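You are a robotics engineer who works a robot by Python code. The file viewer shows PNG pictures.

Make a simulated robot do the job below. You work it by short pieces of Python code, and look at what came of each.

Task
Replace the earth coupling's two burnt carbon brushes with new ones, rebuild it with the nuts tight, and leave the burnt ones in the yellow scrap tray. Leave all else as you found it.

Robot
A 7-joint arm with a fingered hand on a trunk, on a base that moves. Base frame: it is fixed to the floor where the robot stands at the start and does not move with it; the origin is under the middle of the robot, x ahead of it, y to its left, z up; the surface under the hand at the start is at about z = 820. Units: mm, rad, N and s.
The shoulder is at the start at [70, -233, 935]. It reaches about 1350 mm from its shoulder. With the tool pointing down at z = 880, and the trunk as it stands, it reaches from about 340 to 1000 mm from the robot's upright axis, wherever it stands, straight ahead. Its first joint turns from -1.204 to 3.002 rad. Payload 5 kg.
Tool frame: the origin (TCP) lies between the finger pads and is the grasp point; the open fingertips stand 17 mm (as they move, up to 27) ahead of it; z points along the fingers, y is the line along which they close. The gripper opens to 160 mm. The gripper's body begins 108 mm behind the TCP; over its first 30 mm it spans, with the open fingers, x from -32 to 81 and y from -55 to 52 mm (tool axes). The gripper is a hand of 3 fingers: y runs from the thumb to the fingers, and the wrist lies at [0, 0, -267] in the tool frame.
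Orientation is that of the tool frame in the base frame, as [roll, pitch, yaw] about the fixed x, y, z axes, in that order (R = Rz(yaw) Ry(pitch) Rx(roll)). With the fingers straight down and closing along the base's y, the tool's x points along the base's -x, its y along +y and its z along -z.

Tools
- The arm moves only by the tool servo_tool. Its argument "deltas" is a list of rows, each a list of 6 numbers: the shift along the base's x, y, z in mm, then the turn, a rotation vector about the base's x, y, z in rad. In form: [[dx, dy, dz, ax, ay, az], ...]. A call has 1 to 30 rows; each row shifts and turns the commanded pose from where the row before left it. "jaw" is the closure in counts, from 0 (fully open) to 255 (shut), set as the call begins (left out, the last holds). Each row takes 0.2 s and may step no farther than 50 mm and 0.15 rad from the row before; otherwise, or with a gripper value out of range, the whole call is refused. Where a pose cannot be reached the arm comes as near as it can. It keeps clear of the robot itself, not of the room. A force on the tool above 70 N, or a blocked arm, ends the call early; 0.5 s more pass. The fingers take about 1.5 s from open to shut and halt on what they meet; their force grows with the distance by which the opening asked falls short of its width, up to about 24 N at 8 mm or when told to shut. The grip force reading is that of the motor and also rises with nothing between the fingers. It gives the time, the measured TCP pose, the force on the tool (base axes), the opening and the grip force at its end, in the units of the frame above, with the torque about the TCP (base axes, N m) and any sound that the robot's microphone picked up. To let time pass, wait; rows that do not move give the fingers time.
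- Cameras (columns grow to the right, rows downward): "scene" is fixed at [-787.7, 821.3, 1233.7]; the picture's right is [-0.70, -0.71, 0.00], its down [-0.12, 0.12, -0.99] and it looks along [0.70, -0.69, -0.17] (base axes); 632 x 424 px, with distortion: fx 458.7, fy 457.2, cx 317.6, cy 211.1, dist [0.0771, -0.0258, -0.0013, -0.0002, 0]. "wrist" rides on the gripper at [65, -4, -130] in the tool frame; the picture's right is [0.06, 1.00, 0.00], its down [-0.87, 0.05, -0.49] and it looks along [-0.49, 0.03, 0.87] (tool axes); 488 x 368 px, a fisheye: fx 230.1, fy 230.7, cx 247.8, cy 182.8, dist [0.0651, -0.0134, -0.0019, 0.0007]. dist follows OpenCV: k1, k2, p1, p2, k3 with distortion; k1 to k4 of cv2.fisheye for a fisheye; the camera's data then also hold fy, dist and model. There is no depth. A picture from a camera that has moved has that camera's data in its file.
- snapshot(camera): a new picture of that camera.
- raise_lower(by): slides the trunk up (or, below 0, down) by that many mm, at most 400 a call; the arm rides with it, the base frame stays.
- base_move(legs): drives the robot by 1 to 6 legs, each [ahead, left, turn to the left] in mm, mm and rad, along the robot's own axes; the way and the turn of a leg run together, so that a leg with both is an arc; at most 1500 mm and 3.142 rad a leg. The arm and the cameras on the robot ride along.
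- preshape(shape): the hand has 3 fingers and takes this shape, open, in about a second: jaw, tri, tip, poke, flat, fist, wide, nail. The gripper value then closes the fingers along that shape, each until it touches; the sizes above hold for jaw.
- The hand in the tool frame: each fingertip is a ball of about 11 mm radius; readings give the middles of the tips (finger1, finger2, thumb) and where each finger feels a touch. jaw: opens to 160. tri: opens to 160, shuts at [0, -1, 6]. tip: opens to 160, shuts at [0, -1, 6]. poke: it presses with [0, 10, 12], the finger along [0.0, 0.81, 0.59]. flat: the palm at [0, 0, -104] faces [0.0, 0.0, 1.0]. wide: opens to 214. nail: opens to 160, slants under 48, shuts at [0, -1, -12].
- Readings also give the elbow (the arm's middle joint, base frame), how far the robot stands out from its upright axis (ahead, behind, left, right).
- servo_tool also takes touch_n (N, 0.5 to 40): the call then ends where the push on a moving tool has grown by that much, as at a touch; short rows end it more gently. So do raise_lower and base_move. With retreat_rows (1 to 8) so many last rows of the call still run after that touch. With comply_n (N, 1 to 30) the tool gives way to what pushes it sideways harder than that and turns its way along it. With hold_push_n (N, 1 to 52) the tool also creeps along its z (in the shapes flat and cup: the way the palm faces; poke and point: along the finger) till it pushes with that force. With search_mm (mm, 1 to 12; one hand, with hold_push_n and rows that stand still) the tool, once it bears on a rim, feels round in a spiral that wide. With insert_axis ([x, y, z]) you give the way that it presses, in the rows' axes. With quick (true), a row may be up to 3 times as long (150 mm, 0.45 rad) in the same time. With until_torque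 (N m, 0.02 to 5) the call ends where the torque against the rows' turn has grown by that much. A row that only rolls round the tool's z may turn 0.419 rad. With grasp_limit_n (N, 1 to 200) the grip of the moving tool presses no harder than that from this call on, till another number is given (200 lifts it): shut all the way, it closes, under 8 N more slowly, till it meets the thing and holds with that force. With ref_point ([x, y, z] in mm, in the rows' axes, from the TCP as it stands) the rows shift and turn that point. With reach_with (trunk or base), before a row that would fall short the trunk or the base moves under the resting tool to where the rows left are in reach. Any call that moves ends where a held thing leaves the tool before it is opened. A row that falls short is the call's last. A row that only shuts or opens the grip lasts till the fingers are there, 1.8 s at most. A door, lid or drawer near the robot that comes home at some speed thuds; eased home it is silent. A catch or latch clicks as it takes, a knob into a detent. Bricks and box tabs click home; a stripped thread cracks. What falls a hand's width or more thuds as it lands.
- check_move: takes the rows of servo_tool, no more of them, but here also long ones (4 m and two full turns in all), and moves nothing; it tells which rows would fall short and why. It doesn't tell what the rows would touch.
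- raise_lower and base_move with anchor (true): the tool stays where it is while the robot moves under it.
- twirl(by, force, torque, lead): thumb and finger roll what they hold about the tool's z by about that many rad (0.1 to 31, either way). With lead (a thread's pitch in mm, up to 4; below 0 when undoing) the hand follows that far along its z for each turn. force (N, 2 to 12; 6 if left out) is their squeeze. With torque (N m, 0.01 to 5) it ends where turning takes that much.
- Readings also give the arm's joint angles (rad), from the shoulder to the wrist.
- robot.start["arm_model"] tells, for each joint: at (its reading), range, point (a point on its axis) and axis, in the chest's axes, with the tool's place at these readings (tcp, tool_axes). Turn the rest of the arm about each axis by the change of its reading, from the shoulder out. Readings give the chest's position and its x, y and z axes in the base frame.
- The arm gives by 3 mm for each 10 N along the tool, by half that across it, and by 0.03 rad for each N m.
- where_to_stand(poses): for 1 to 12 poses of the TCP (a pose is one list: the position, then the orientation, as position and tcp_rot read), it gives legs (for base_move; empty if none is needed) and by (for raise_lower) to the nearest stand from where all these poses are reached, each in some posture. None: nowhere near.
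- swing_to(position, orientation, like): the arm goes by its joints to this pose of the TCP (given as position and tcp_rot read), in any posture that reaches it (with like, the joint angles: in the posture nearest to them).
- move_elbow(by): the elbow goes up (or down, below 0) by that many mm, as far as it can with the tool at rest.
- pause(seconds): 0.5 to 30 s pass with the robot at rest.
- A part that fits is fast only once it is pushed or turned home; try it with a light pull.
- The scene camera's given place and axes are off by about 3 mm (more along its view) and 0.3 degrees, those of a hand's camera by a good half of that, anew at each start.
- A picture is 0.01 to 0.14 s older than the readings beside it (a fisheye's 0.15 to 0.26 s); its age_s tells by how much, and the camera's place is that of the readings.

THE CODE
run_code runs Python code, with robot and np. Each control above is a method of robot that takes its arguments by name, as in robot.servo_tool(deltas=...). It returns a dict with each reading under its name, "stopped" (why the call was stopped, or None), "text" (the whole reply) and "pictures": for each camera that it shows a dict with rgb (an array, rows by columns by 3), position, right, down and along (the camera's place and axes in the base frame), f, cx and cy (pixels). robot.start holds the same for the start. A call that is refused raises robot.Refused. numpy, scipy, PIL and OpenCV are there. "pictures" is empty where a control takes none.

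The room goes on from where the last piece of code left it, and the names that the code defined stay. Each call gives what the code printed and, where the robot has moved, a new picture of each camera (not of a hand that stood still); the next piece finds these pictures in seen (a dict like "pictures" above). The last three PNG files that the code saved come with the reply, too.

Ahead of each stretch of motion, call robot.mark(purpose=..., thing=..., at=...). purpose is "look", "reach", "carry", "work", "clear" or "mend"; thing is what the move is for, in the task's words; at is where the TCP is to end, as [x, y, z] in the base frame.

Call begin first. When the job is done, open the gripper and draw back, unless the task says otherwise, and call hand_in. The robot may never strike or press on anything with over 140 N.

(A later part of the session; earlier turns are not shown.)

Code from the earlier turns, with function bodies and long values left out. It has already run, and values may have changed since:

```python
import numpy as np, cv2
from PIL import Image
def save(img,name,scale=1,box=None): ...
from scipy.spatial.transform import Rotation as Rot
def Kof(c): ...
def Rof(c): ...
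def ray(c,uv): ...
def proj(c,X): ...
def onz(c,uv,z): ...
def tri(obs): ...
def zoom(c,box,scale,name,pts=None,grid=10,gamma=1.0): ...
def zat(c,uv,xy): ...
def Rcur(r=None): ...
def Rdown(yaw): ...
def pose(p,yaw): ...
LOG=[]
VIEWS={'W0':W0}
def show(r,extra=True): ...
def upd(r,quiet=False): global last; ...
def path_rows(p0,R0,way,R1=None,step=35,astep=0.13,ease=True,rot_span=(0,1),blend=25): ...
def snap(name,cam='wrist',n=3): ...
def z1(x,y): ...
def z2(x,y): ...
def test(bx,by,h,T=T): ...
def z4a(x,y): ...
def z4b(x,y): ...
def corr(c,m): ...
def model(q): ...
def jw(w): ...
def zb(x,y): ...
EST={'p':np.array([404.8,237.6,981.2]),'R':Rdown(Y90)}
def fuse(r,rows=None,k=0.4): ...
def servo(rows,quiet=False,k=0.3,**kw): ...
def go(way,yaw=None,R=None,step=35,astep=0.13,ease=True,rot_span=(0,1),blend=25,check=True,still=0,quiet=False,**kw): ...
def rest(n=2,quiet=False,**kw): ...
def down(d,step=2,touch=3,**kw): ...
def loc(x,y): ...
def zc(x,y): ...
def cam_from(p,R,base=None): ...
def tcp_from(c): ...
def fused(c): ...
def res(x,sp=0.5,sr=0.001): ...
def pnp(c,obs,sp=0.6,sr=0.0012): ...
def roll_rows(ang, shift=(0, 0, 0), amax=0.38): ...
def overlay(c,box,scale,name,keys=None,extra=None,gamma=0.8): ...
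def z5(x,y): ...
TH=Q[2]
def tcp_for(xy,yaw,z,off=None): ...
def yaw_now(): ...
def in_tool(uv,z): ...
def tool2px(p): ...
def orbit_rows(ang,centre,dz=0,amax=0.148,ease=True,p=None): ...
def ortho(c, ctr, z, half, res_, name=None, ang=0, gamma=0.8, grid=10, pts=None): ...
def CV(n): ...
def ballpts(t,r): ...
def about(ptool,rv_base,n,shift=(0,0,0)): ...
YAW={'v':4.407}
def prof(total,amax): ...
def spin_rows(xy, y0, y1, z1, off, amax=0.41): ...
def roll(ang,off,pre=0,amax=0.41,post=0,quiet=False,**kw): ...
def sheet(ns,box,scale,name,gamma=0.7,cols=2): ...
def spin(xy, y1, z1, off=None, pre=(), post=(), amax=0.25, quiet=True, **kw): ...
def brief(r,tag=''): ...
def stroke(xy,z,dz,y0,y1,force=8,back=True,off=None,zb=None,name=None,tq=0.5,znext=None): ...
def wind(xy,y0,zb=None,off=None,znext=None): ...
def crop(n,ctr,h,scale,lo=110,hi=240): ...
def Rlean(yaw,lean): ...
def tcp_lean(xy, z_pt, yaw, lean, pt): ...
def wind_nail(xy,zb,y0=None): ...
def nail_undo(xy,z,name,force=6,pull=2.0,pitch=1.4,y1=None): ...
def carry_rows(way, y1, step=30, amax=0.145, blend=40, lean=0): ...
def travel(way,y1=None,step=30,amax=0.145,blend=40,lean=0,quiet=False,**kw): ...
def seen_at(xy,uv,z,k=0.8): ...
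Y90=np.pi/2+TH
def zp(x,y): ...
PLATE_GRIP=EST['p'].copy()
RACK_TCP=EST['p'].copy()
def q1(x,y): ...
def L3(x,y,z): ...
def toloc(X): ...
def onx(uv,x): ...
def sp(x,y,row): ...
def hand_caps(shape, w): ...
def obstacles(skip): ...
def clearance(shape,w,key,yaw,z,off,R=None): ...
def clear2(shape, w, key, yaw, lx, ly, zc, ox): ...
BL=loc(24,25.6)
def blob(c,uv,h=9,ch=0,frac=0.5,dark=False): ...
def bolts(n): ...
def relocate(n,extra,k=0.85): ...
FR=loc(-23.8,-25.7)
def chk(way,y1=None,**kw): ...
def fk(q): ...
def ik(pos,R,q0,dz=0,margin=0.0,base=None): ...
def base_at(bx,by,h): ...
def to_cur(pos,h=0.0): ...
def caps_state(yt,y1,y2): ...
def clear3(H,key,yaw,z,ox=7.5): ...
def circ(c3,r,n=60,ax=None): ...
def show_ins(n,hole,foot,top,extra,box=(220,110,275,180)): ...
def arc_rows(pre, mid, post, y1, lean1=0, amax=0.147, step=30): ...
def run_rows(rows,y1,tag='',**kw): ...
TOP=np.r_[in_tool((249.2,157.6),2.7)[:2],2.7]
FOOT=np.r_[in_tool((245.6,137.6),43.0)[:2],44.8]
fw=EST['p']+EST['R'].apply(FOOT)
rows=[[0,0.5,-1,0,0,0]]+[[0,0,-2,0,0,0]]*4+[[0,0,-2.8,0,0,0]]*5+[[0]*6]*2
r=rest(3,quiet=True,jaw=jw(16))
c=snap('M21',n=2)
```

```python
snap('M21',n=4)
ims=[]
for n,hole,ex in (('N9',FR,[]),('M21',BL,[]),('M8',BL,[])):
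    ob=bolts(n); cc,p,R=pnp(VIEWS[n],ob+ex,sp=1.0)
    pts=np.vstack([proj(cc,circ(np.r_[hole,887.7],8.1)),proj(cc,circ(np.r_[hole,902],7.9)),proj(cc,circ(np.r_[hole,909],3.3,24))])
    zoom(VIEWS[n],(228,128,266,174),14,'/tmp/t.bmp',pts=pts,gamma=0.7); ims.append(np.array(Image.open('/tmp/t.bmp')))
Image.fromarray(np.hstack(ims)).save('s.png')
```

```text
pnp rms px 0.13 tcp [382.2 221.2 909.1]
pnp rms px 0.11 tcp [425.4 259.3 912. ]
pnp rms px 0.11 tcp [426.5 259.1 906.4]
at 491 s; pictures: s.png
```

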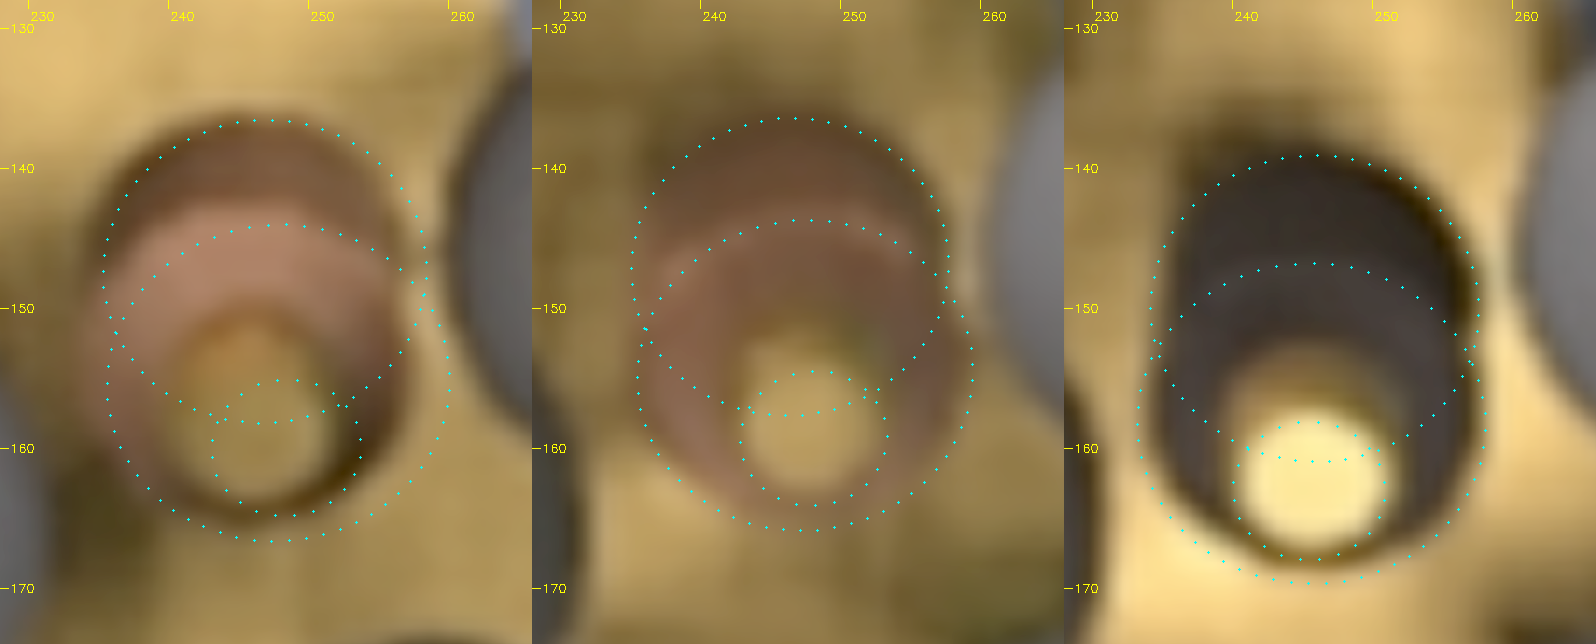

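```python
SPOT2=np.array([515.3,375.3]); YB4=TH+np.radians(70)+np.pi
tg=tcp_for(SPOT2,YB4,860); p0=EST['p'].copy()
robot.mark(purpose='reach',thing='spring of the second carbon brush',at=list(map(float,tcp_for(SPOT2,YB4,839.5))))
r=travel([p0+[0,0,60],[488,318,968],np.r_[tg[:2],912],tg],YB4,step=26,blend=16)
r=rest(2,quiet=True,jaw=jw(21)); brief(r)
c=snap('M22',n=2); zoom(c,(194,100,304,220),7,'m22.png',gamma=0.8,pts=tool2px([[7.5,-0.4,EST['p'][2]-838.8]])); print(EST['p'])
```

```text
travel t 494.9 pos [512.3, 367.9, 860.3] F [-1.0, 1.3, -0.2] M [0.01, 0.01, -0.01] gf 0.1 tips [[14.5, 18.5, 6.7], [-15.1, 17.2, 6.3], [1.0, -20.5, 5.0]] touch None  
 t 495.7 pos [512.5, 367.8, 860.2] F [0.5, 0.0, -0.5] M [0.02, 0.0, -0.03] gf 0.1 tips [[14.5, 20.9, 7.0], [-14.9, 20.9, 6.5], [-0.1, -22.0, 5.1]] touch None  
[512.5 368.  860.2]
at 496 s; pictures: scene, wrist, m22.png
```

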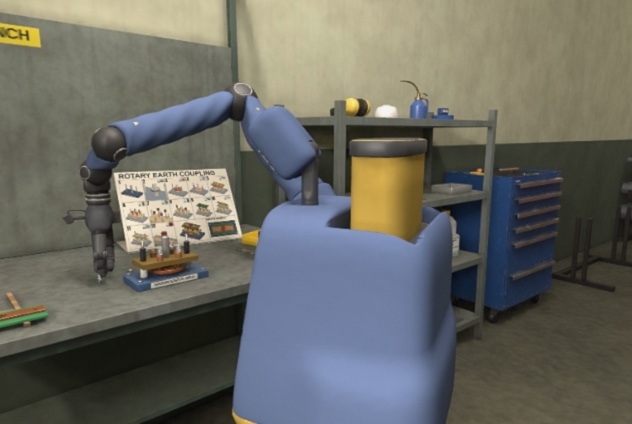

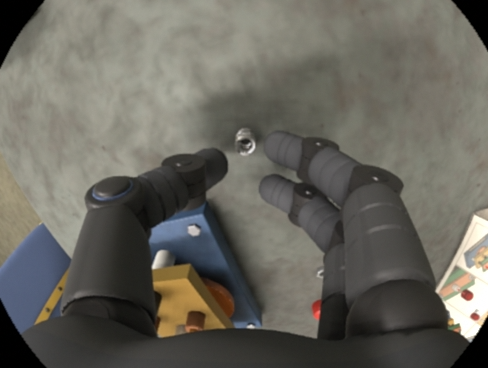

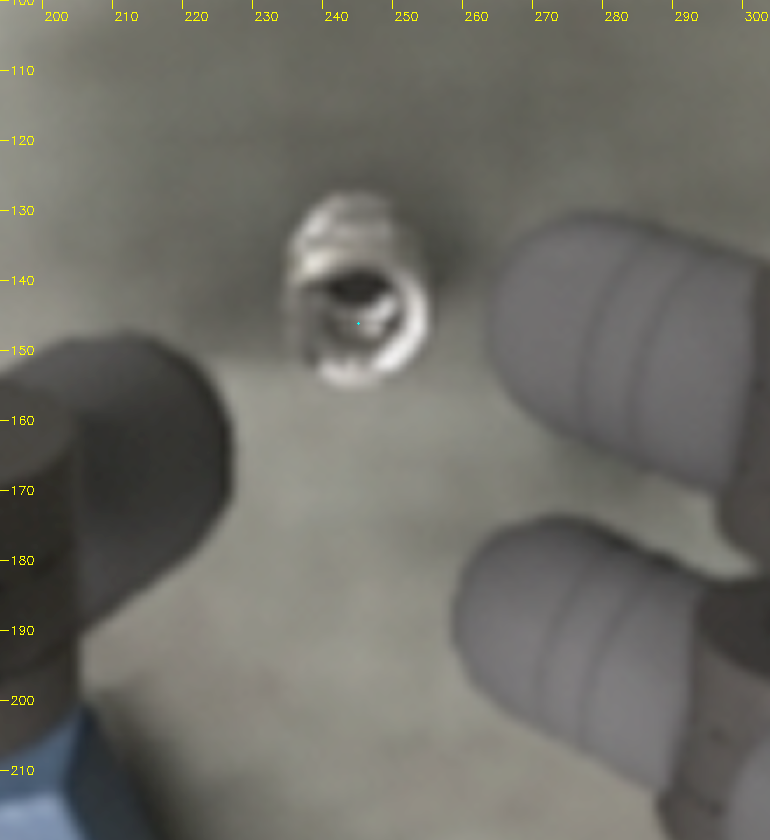

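```python
pt=in_tool((244.9,145.3),EST['p'][2]-838.8); print(pt)
d=EST['R'].apply([pt[0]-7.2,pt[1]+0.2,0]); tg=EST['p']+d; tg[2]=839.8
r=go([tg],yaw=YB4,step=7,still=1,quiet=True,touch_n=3); brief(r)
assert not r['stopped']
snap('M23',n=2)
r=rest(6,quiet=True,jaw=255,grasp_limit_n=4.5); brief(r)
snap('M24',n=2); sheet(['M23','M24'],(204,110,294,200),7,'s.png'); print(EST['p'])
```

```text
[ 8.1 -0.6 21.4]
 t 496.9 pos [512.8, 370.6, 838.7] F [-0.1, -0.1, 0.6] M [-0.01, 0.02, -0.03] gf 0.0 tips [[14.5, 20.9, 7.0], [-14.9, 20.9, 6.5], [-0.1, -22.0, 5.1]] touch [None, None, [-1.2, -25.1, 19.4]]  
 t 498.7 pos [512.6, 370.2, 838.7] F [-0.1, -0.6, -0.1] M [-0.02, -0.01, 0.01] gf 3.2 tips [[14.6, 14.7, 5.4], [-14.6, 8.2, 6.2], [0.1, -15.4, 3.6]] touch [[10.3, 6.6, 5.9], None, [2.2, -6.9, 4.8]]  
[512.6 369.7 839.2]
at 499 s; pictures: scene, wrist, s.png
```

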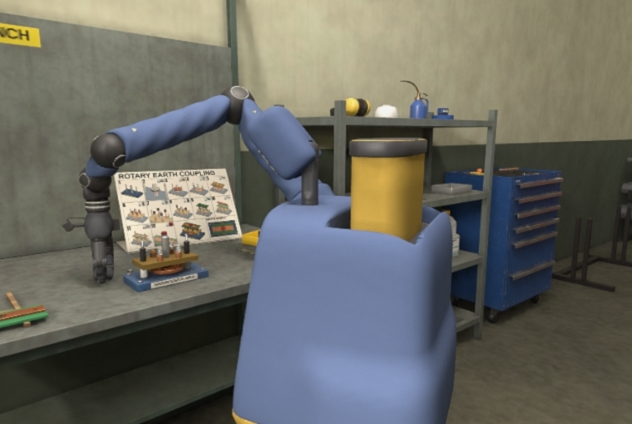

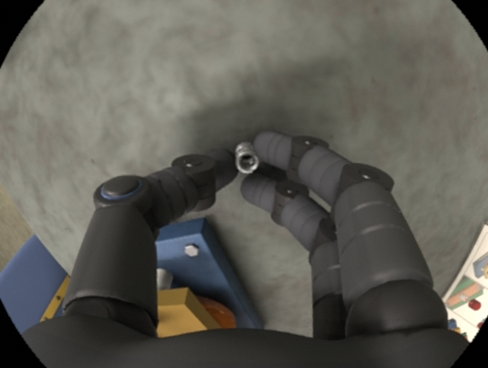

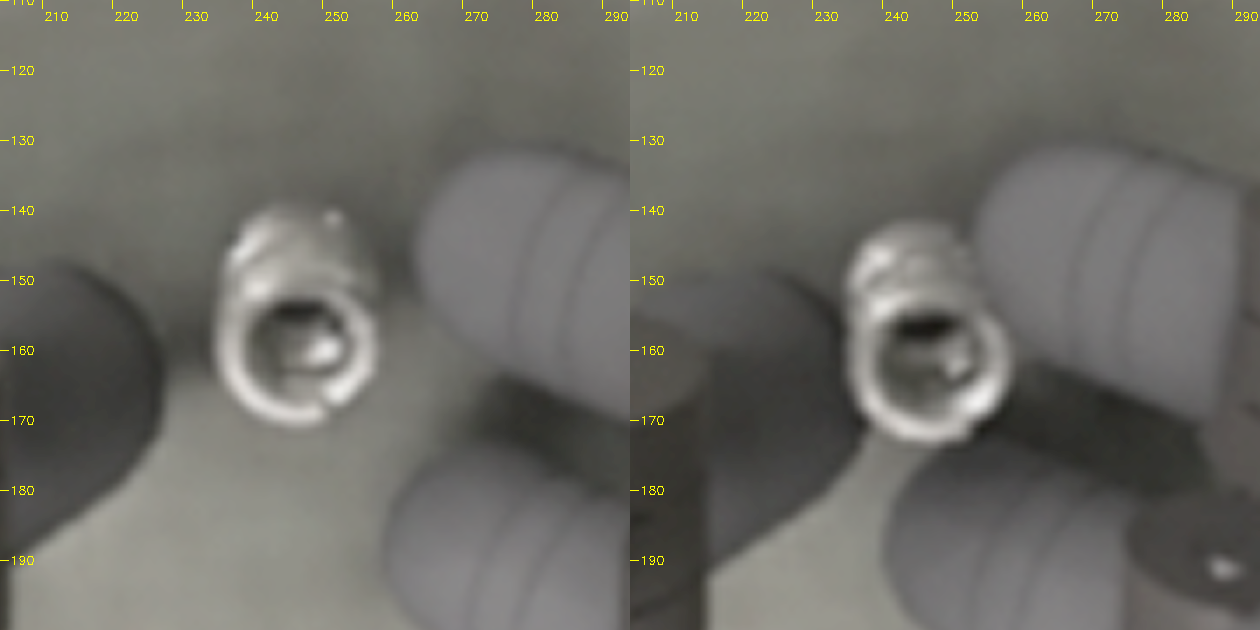

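```python
so=np.r_[in_tool((246.6,162.2),0.3)[:2],0]; print(so)
tg=tcp_for(BL,YB4,934,so)
robot.mark(purpose='carry',thing='spring of the second carbon brush',at=list(map(float,tg-[0,0,13])))
p0=EST['p'].copy()
r=travel([p0+[0,0,70],[488,318,972],np.r_[tg[:2],974],tg],YB4,step=24,blend=16)
r=rest(2,quiet=True); brief(r)
c=snap('M25',n=3); zoom(c,(164,90,304,230),7,'m25.png',gamma=0.8); print(EST['p'])
```

```text
[4.8 0.9 0. ]
travel t 502.1 pos [425.7, 259.2, 933.3] F [0.0, -0.2, 0.2] M [0.04, 0.02, 0.01] gf 2.5 tips [[15.0, 14.1, 5.9], [-14.8, 9.1, 5.9], [0.1, -15.4, 3.6]] touch [[10.1, 6.5, 6.0], None, [2.1, -6.2, 5.0]]  
 t 502.6 pos [425.5, 259.3, 933.7] F [-0.2, 0.4, 0.1] M [0.02, 0.01, 0.0] gf 3.1 tips [[15.0, 14.1, 5.9], [-14.8, 9.1, 5.9], [0.1, -15.4, 3.6]] touch [[10.0, 6.7, 5.3], None, [2.3, -5.4, 5.0]]  
[425.9 259.5 933.7]
at 503 s; pictures: scene, wrist, m25.png
```

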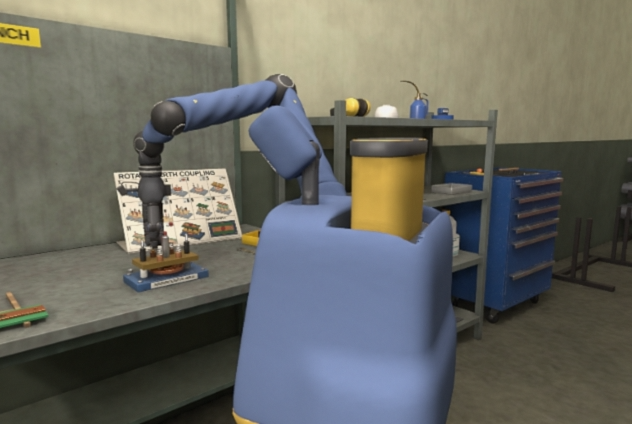

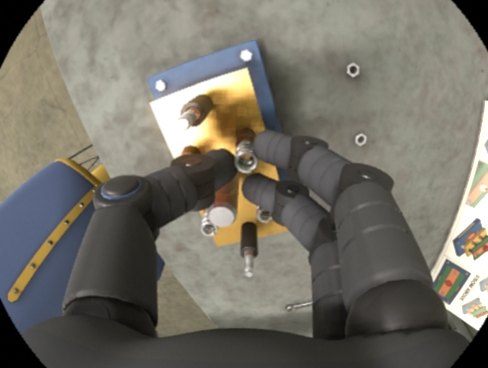

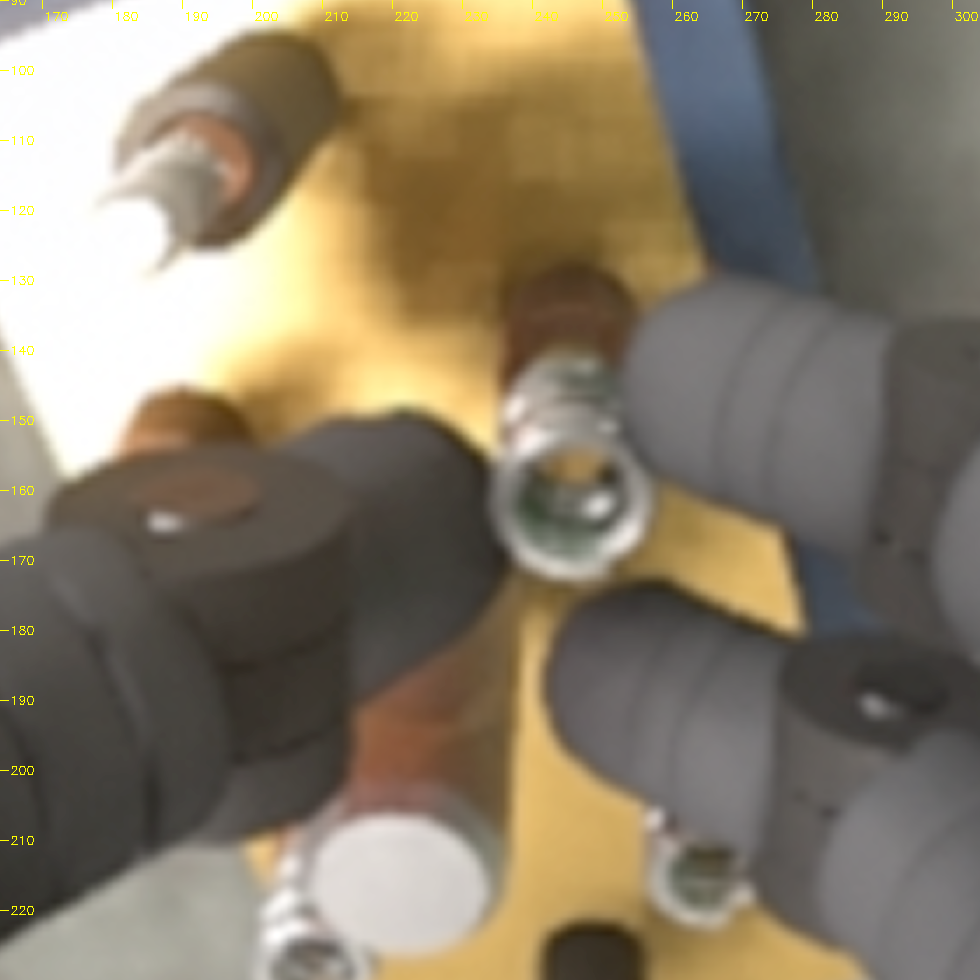

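```python
cc=relocate('M25',[('spindle',(221.2,216.0))])
st=in_tool((245.8,162.0),0.3); SB=in_tool((246.0,149.7),18.8); print(st,SB)
pts=np.vstack([proj(cc,circ(np.r_[BL,887.7],8.1)),proj(cc,circ(np.r_[BL,902],7.9)),tool2px(circ(SB,7,40))])
zoom(VIEWS['M25'],(220,110,275,180),14,'ins.png',pts=pts,gamma=0.7)
fw=EST['p']+EST['R'].apply(SB); print(fw,BL-fw[:2])
```

```text
[('bolt_fl', [159.7, 85.3]), ('bolt_bl', [245.6, 54.9])]
pnp rms px 0.29 tcp [426.7 258.9 934.1]
est was [425.9 259.5 933.7] rot err [-0.0004, -0.0011, -0.0015]
[4.9 0.4 0.3] [ 5.9  0.3 18.8]
[429.3 264.2 915.2] [-0.1 -0.3]
at 503 s; pictures: ins.png
```

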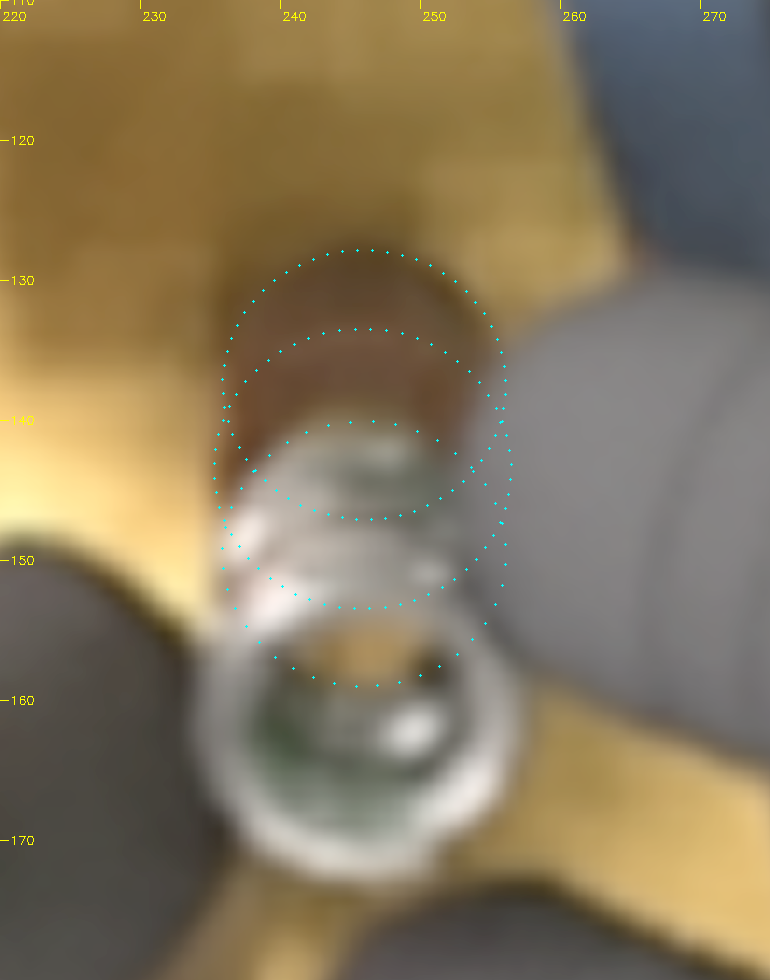

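```python
r=servo([[0,0,-2.4,0,0,0]]*2+[[0,0,-1.55,0,0,0]]*6+[[0]*6]*2,True,touch_n=1.8); brief(r); print(r.get('mean force'))
c=snap('M26',n=3); sheet(['N15','M26'],(215,115,275,180),11,'s.png'); print(EST['p'])
```

```text
t 504.8 pos [427.5, 259.9, 919.4] F [-0.8, -0.4, 0.7] M [-0.02, -0.01, -0.01] gf 3.2 tips [[15.0, 14.1, 5.9], [-14.8, 9.1, 5.9], [-0.3, -15.6, 4.9]] touch [[10.1, 7.7, 6.1], None, [2.5, -6.5, 4.9]]  
[-0.43, 0.18, 0.89]
[426.8 259.3 919.8]
at 505 s; pictures: scene, wrist, s.png
```

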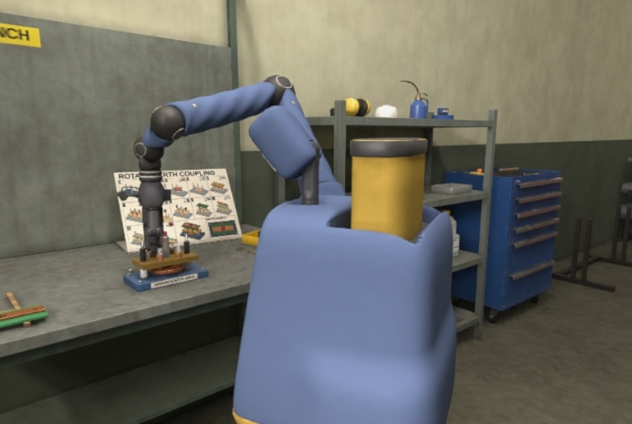

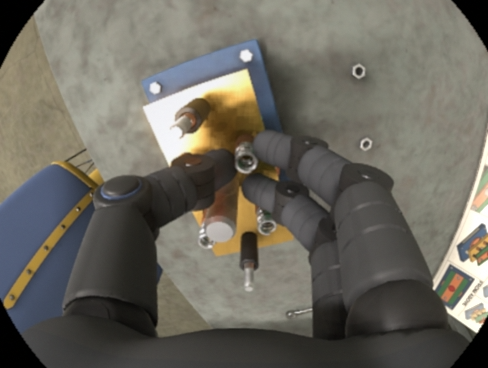

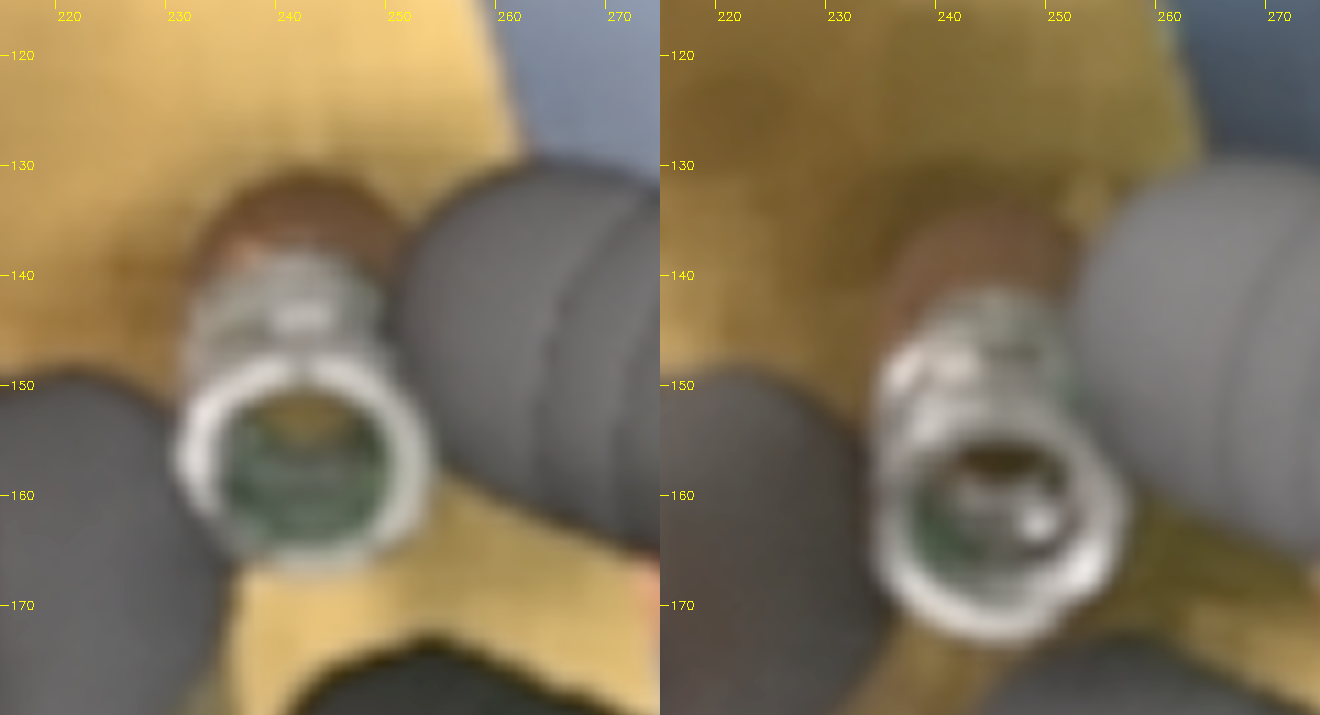

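```python
p0=EST['p'].copy()
robot.mark(purpose='clear',thing='spring of the second carbon brush',at=list(map(float,p0+[-5,45,75])))
r=rest(3,quiet=True,jaw=jw(17)); brief(r)
snap('M27',n=2)
r=travel([p0+[0,0,52],p0+[-5,45,75]],step=18,blend=14)
r=upd(robot.preshape(shape='jaw'),True); brief(r)
c=snap('M28',n=3); zoom(c,(154,90,334,270),6,'m28.png',gamma=0.8); zoom(VIEWS['M27'],(194,100,304,220),5,'m27.png',gamma=0.8); print(EST['p']); print(r['text'])
s=snap('SC10','scene',n=4); zoom(s,(115,225,225,300),10,'sc.png',gamma=0.8)
```

```text
t 506.2 pos [427.5, 259.9, 919.2] F [0.5, -0.8, 0.2] M [0.01, 0.01, 0.01] gf 0.1 tips [[15.2, 19.0, 6.0], [-14.4, 19.0, 7.3], [-0.1, -21.5, 5.1]] touch None  
travel t 508.0 pos [419.7, 304.3, 993.8] F [0.7, 0.7, -0.3] M [0.01, 0.05, 0.01] gf 0.0 tips [[15.2, 19.0, 6.0], [-14.4, 19.0, 7.3], [-0.1, -21.5, 5.1]] touch None  
 t 508.9 pos [419.8, 304.3, 993.6] F [-0.7, 1.0, 0.4] M [-0.03, 0.02, -0.01] gf 0.0 tips [[15.9, 89.1, 7.0], [-15.9, 88.7, 6.8], [-0.9, -90.4, 5.6]] touch None  
[420.9 304.3 994.3]
time_s: 508.9
position: [419.8, 304.3, 993.6]
tcp_rot: [-3.141, -0.002, 1.147]
contact_force: [-0.7, 1.0, 0.4]
moment: [-0.03, 0.02, -0.01]
width: 159.9
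grip_force: 0.0
shape: jaw
fingertips: [[15.9, 89.1, 7.0], [-15.9, 88.7, 6.8], [-0.9, -90.4, 5.6]]
joint angles: [2.615, 0.377, -1.955, 2.0, -1.187, 0.883, -2.292]
elbow: [377.9, -144.8, 1394.7]
trunk travel left (down, up): [-328.0, 612.0]
robot x, y, heading: [-104.5, 98.9, 0.391]
stands out: [649.0, 280.0, 280.0, 497.0]
chest position: [-98.3, 98.6, 937.5]
chest axes: [[0.9246, 0.3809, -0.0033], [-0.3809, 0.9246, 0.0026], [0.004, -0.0011, 1.0]]
stops so far: 1, the hardest at 75 N
at 509 s; pictures: scene, wrist, m28.png, m27.png, sc.png
```

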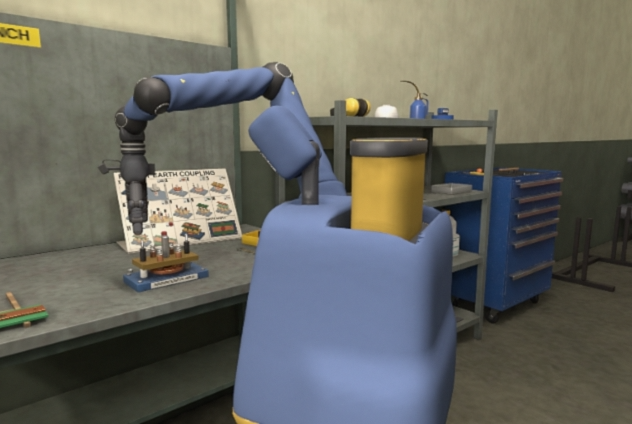

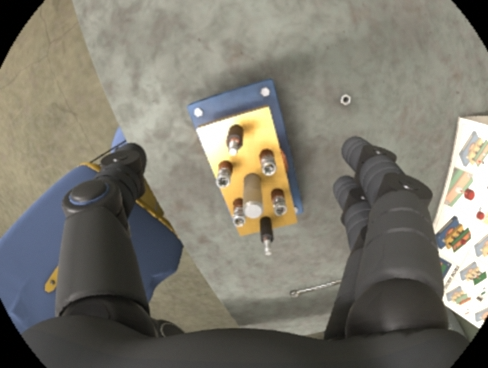

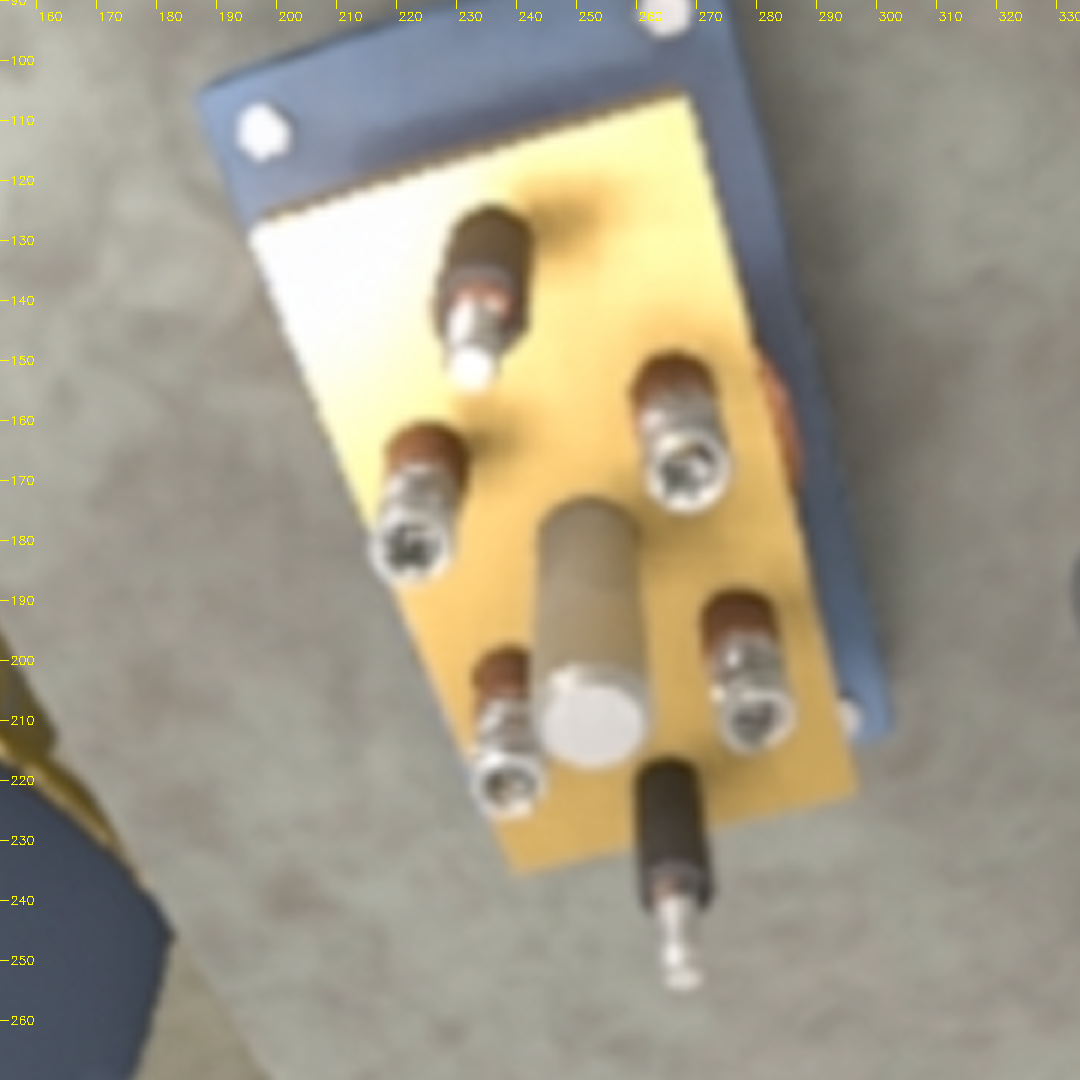

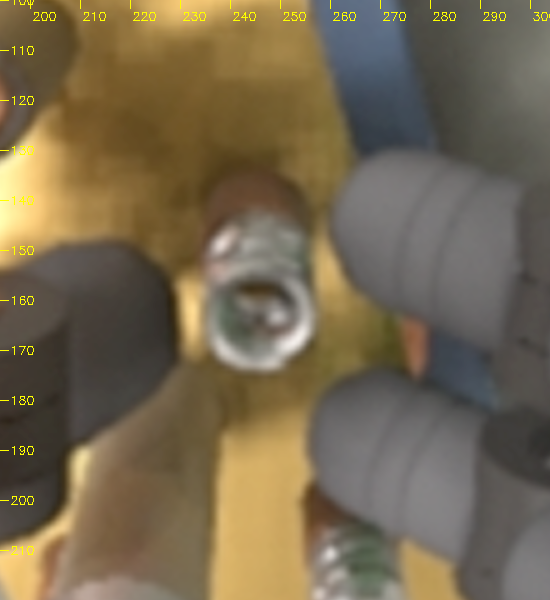

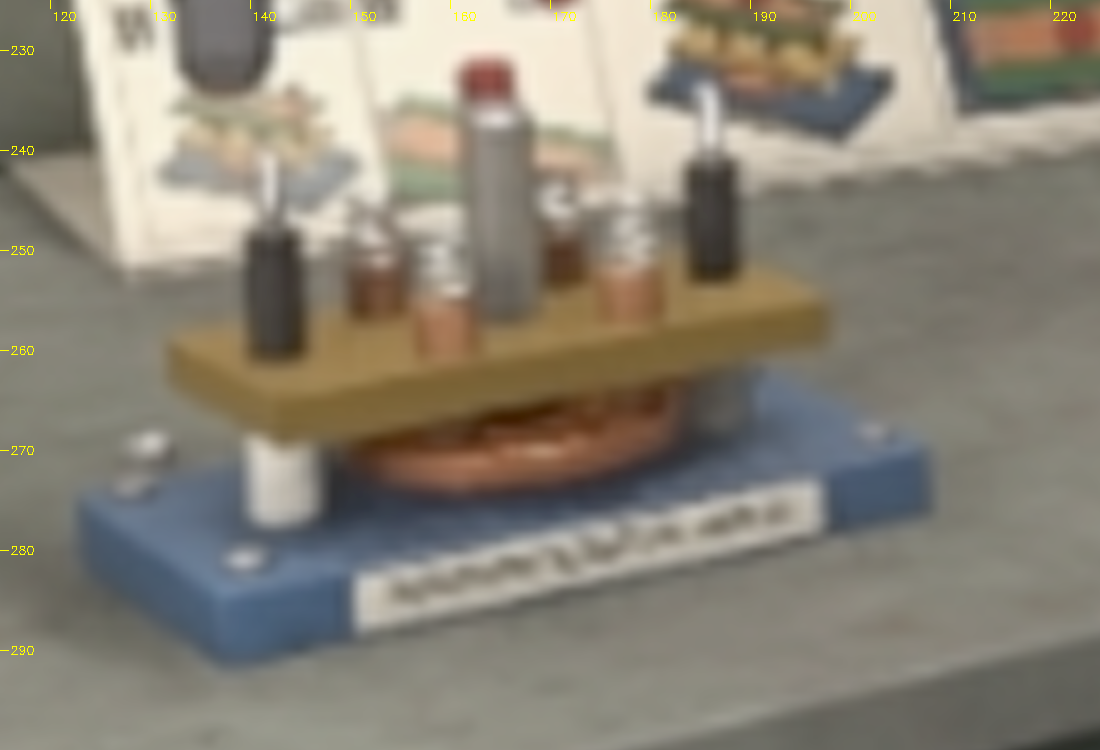

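```python
ims=[]
for n in ['P1','P2','P4','P5','P6','P7']:
    im=cv2.resize(VIEWS[n]['rgb'][10:330,110:390],None,fx=2,fy=2,interpolation=cv2.INTER_CUBIC).copy()
    cv2.putText(im,n+' '+str(np.round(VIEWS[n]['tcp'],1))+str(np.round(VIEWS[n]['rot'],3).tolist()),(5,20),0,0.5,(255,255,0),1); ims.append(im); print(n,VIEWS[n]['tips'])
Image.fromarray(np.vstack([np.hstack(ims[i:i+3]) for i in (0,3)])).save('ps.png')
print(RACK_TCP,PLATE_GRIP,Y90)
for L in LOG:
    if 'fingertips' in L and L.get('shape')=='jaw' and 320<L.get('time_s',0)<352: print(L['time_s'],L['position'],L['contact_force'],L['grip_force'],L['width'],L.get('touch'))
```

```text
P1 [[14.8, 57.8, 5.9], [-14.8, 59.0, 7.1], [0.0, -60.3, 4.7]]
P2 [[15.0, 45.5, 5.7], [-14.8, 46.2, 6.0], [-0.4, -49.2, 5.6]]
P4 [[15.0, 45.5, 5.7], [-14.8, 46.2, 6.0], [-0.4, -49.2, 5.6]]
P5 [[15.0, 45.5, 5.7], [-14.8, 46.2, 6.0], [-0.4, -49.2, 5.6]]
P6 [[15.0, 45.5, 5.7], [-14.8, 46.2, 6.0], [-0.4, -49.2, 5.6]]
P7 [[15.4, 58.7, 6.2], [-14.8, 59.2, 5.5], [-0.3, -58.8, 5.1]]
[359.4 630.3 839.5] [403.  241.1 930.5] 1.4987963267948965
321.9 [404.2, 238.7, 988.0] [1.1, -0.6, -0.3] 0.1 157.2 None
323.4 [404.8, 240.5, 962.6] [0.0, 0.7, 0.1] 0.1 102.6 None
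325.2 [403.0, 242.1, 930.9] [1.0, -0.7, -0.9] 0.1 95.5 None
327.0 [403.0, 242.0, 930.6] [0.1, -0.8, 0.2] 24.2 71.9 [[15.4, 39.0, 5.5], [-15.4, 38.3, 6.1], [0.0, -41.1, 4.9]]
329.0 [402.2, 241.3, 945.8] [-0.7, -0.8, -3.5] 24.0 71.5 [[15.2, 38.3, 6.4], [-15.5, 38.9, 5.3], [-0.3, -41.3, 5.1]]
331.1 [404.0, 240.8, 971.1] [-0.8, 0.3, -3.6] 23.8 71.6 [[15.0, 38.7, 5.5], [-15.4, 38.1, 5.6], [0.3, -40.6, 4.8]]
337.2 [358.3, 629.9, 856.9] [0.1, 0.3, -3.0] 24.2 71.6 [[15.1, 38.5, 5.8], [-15.5, 39.3, 6.2], [-0.3, -41.9, 4.1]]
339.8 [359.0, 630.3, 840.9] [0.6, 0.1, -2.6] 24.2 71.6 [[14.6, 38.6, 5.8], [-15.3, 39.2, 6.0], [0.3, -41.1, 4.9]]
340.5 [359.0, 630.7, 840.9] [0.5, -0.8, -1.8] 24.1 71.6 [[15.0, 39.3, 6.1], [-15.0, 39.5, 6.1], [0.2, -41.1, 5.3]]
341.6 [359.0, 630.4, 840.7] [-1.9, 0.0, -1.2] 24.1 71.6 [[15.0, 39.6, 6.0], [-15.4, 38.9, 6.1], [0.4, -41.0, 4.4]]
343.0 [360.2, 630.1, 838.4] [0.2, 0.3, 0.8] 0.0 97.1 None
346.8 [398.6, 302.7, 999.7] [-0.8, -0.2, 0.1] 0.0 96.5 None
348.8 [401.4, 240.5, 983.7] [0.2, 0.4, -0.5] 0.1 96.5 None
at 509 s; pictures: ps.png
```

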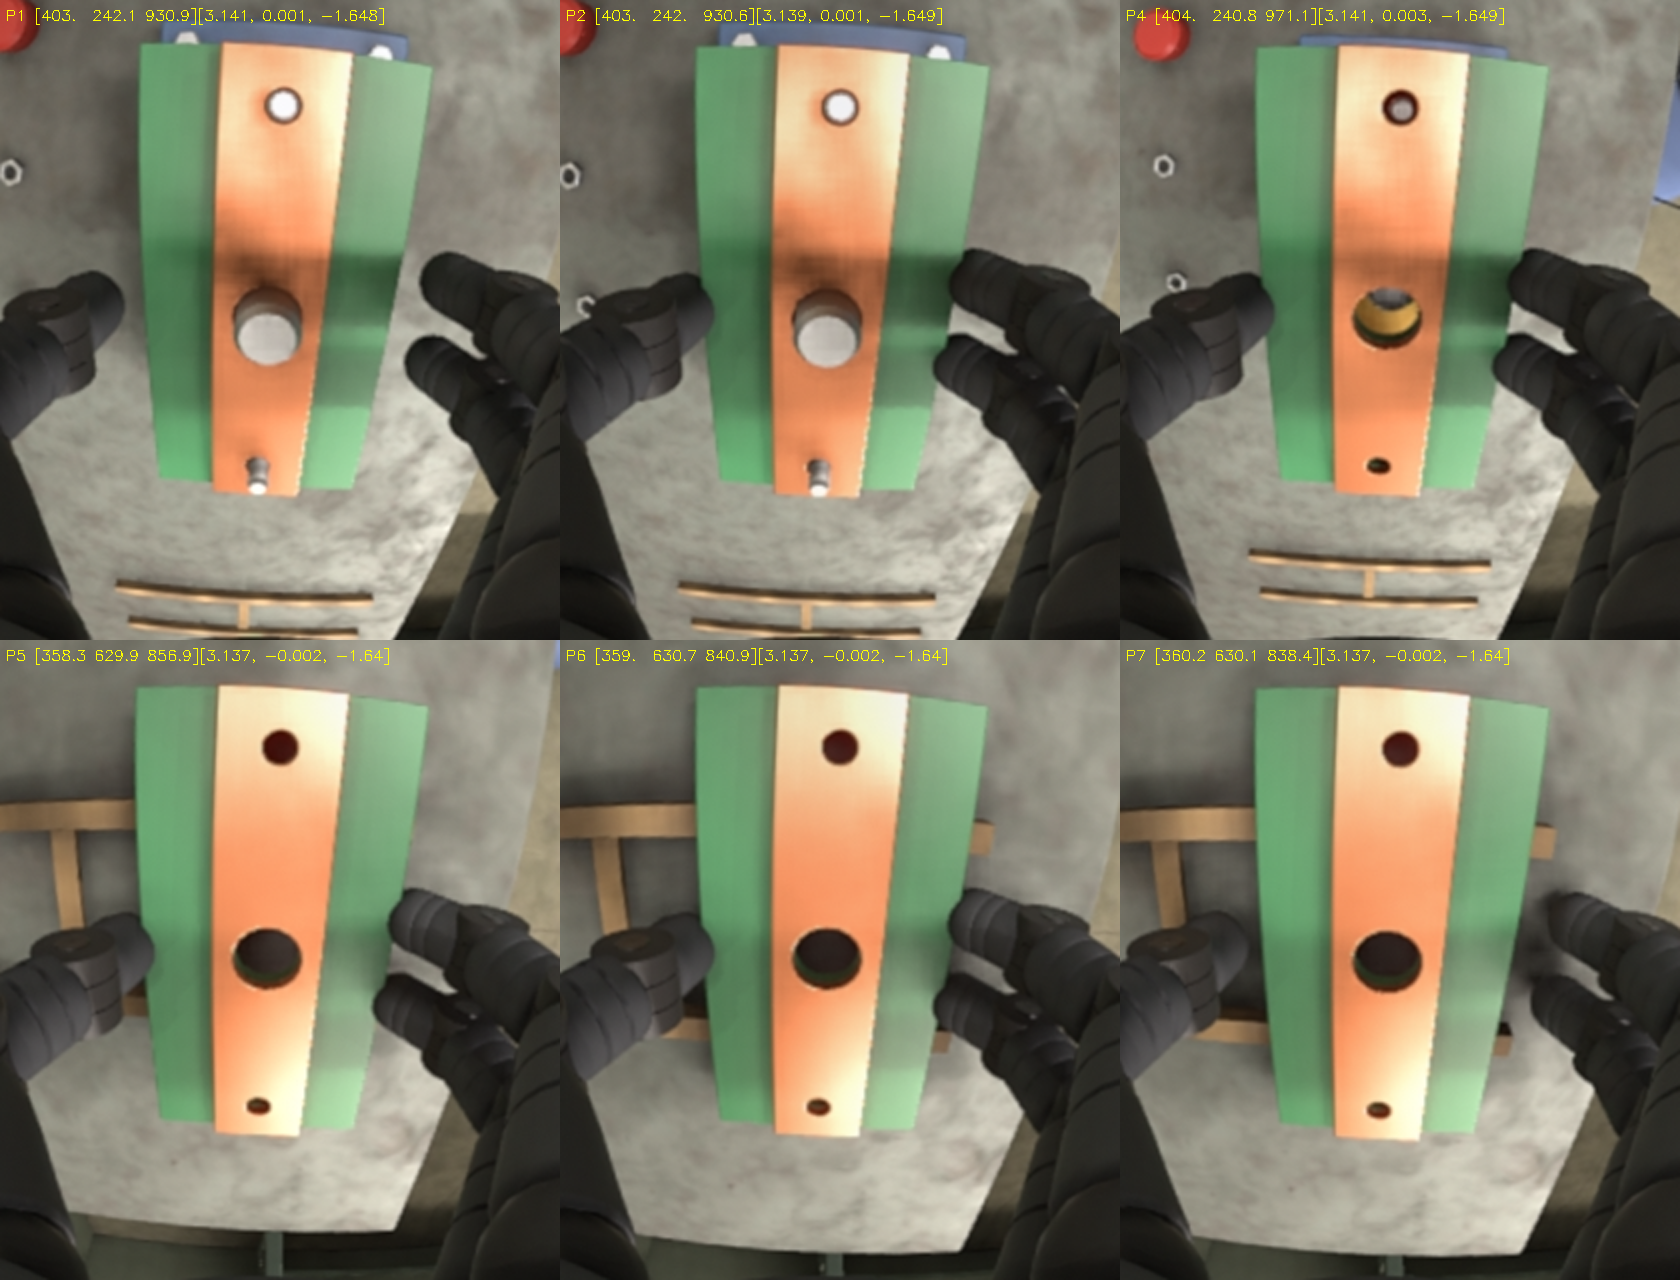

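```python
robot.mark(purpose='reach',thing='green top plate with copper strap',at=list(map(float,RACK_TCP)))
tg=RACK_TCP+[0,0,30]
r=travel([[405,400,992],[365,600,925],tg],Y90,step=30,blend=30,jaw=jw(100))
r=rest(2,quiet=True); brief(r)
c=snap('U0',n=3)
def holes_px(n):
    # centres of the three dark holes in the strap
    c=VIEWS[n]; g=c['rgb'].astype(float); out=[]
    m=((g[...,0]<125)&(g[...,1]<95)).astype(np.uint8)
    k,lab,stt,cen=cv2.connectedComponentsWithStats(m)
    for i in range(1,k):
        if 40<stt[i,4]<1300 and 225<cen[i][0]<270 and cen[i][1]<270: out.append((cen[i].round(2).tolist(),int(stt[i,4])))
    return out
for n in ('P5','P6','P7','U0'): print(n,holes_px(n))
zoom(c,(110,10,390,330),3,'u0.png'); print(EST['p'])
```

```text
travel t 514.5 pos [359.3, 630.9, 869.0] F [-0.5, -0.6, 0.4] M [-0.02, 0.02, -0.01] gf 0.0 tips [[15.3, 60.3, 6.4], [-14.8, 60.1, 5.8], [0.0, -62.7, 4.7]] touch None  
 t 515.0 pos [359.4, 630.9, 869.0] F [0.0, -0.6, -1.4] M [-0.03, 0.02, 0.02] gf 0.0 tips [[15.3, 60.3, 6.4], [-14.8, 60.1, 5.8], [0.0, -62.7, 4.7]] touch None  
P5 [([249.72, 63.36], 218), ([243.04, 168.79], 768), ([238.78, 242.51], 55)]
P6 [([249.73, 63.21], 222), ([242.98, 168.93], 789), ([238.62, 242.98], 58)]
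P7 [([249.87, 64.18], 227), ([243.21, 170.48], 799), ([238.89, 244.55], 53)]
U0 [([250.02, 63.69], 134), ([244.28, 151.8], 567), ([240.48, 219.4], 42)]
[359.4 630.7 869.2]
at 515 s; pictures: scene, wrist, u0.png
```

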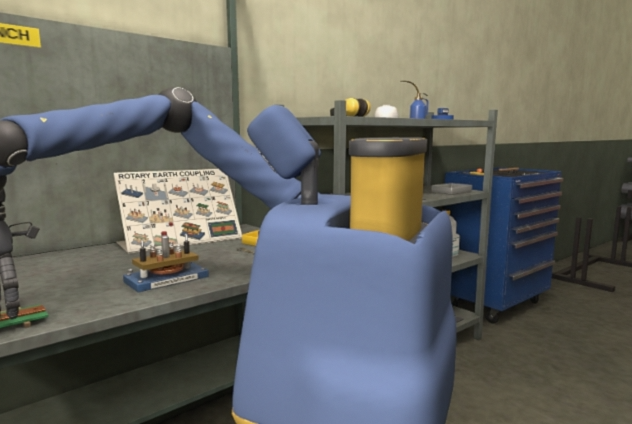

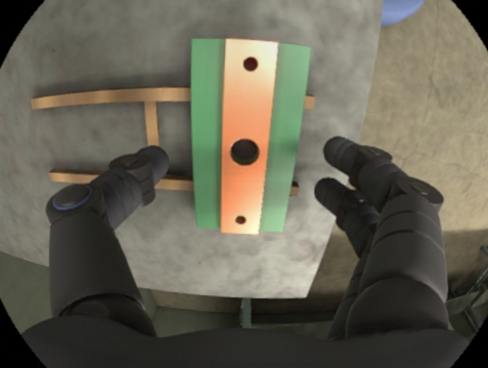

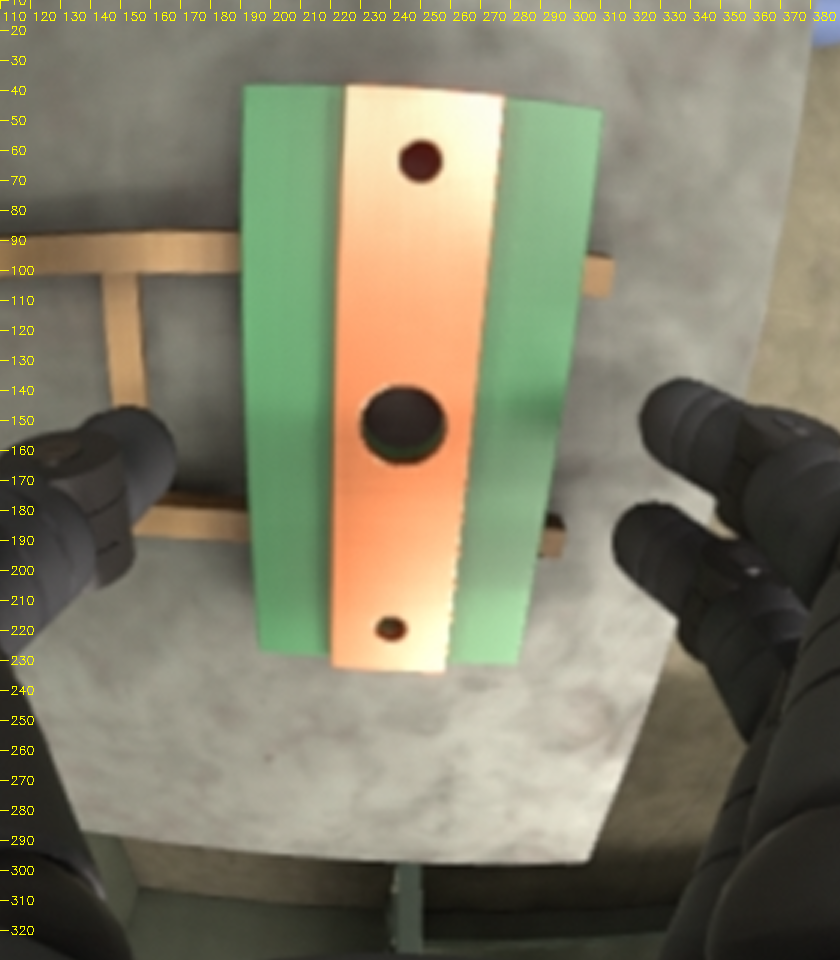

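```python
from scipy.optimize import brentq
def strap_pose(n,D=None):
    h=[x[0] for x in holes_px(n)]; assert len(h)==3,h
    if D is None: return np.linalg.norm(in_tool(h[0],-2.8)-in_tool(h[2],-2.8))
    z=brentq(lambda z: np.linalg.norm(in_tool(h[0],z)-in_tool(h[2],z))-D,-30,80)
    a,b,c_=[in_tool(x,z) for x in h]
    return b,np.arctan2(a[1]-c_[1],a[0]-c_[0]),a,c_
DH=np.mean([strap_pose('P5'),strap_pose('P6')]); print(DH)
for n in ('P5','P6','P7','U0'):
    b,an,a,c_=strap_pose(n,DH); print(n,b.round(2).tolist(),round(an,4),a.round(2).tolist(),c_.round(2).tolist())
b0,an0,_,_=strap_pose('P6',DH); b,an,_,_=strap_pose('U0',DH)
Rt=EST['R']*Rot.from_rotvec([0,0,an-an0])
tg=EST['p']+EST['R'].apply(b)-Rt.apply(b0); print(tg,(Rt*Rdown(Y90).inv()).as_rotvec().round(4).tolist())
```

```text
123.85760645809324
P5 [1.51, -1.08, -2.5] 0.0002 [63.22, -1.05, -2.5] [-60.64, -1.08, -2.5]
P6 [1.71, -1.11, -3.1] 0.0011 [63.3, -1.06, -3.1] [-60.56, -1.19, -3.1]
P7 [1.25, -0.93, -4.28] -0.0003 [62.8, -0.96, -4.28] [-61.06, -0.93, -4.28]
U0 [1.25, -0.7, 26.3] -0.0008 [62.89, -0.62, 26.3] [-60.96, -0.52, 26.3]
[358.9 631.  839.8] [-0.0048, 0.0029, 0.0077]
at 515 s; pictures: none, as the robot has not moved
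```

```python
yy=Y90+0.006
r=go([tg-[0,0,0.2]],yaw=yy,step=9,still=1,quiet=True,touch_n=4,jaw=jw(92)); YAW['v']=yy; brief(r)
assert not r['stopped']
snap('U1',n=2); print(strap_pose('U1',DH))
```

```text
t 516.7 pos [359.8, 631.0, 839.0] F [-0.1, -0.5, -0.1] M [0.01, 0.01, 0.02] gf 0.0 tips [[14.9, 56.4, 5.4], [-15.3, 55.8, 6.2], [0.3, -57.0, 4.5]] touch None  
(array([ 1.1,  0.3, -1.8]), np.float64(0.0017370479609173353), array([62.8,  0.4, -1.8]), array([-61. ,   0.2,  -1.8]))
at 517 s; pictures: scene, wrist
```

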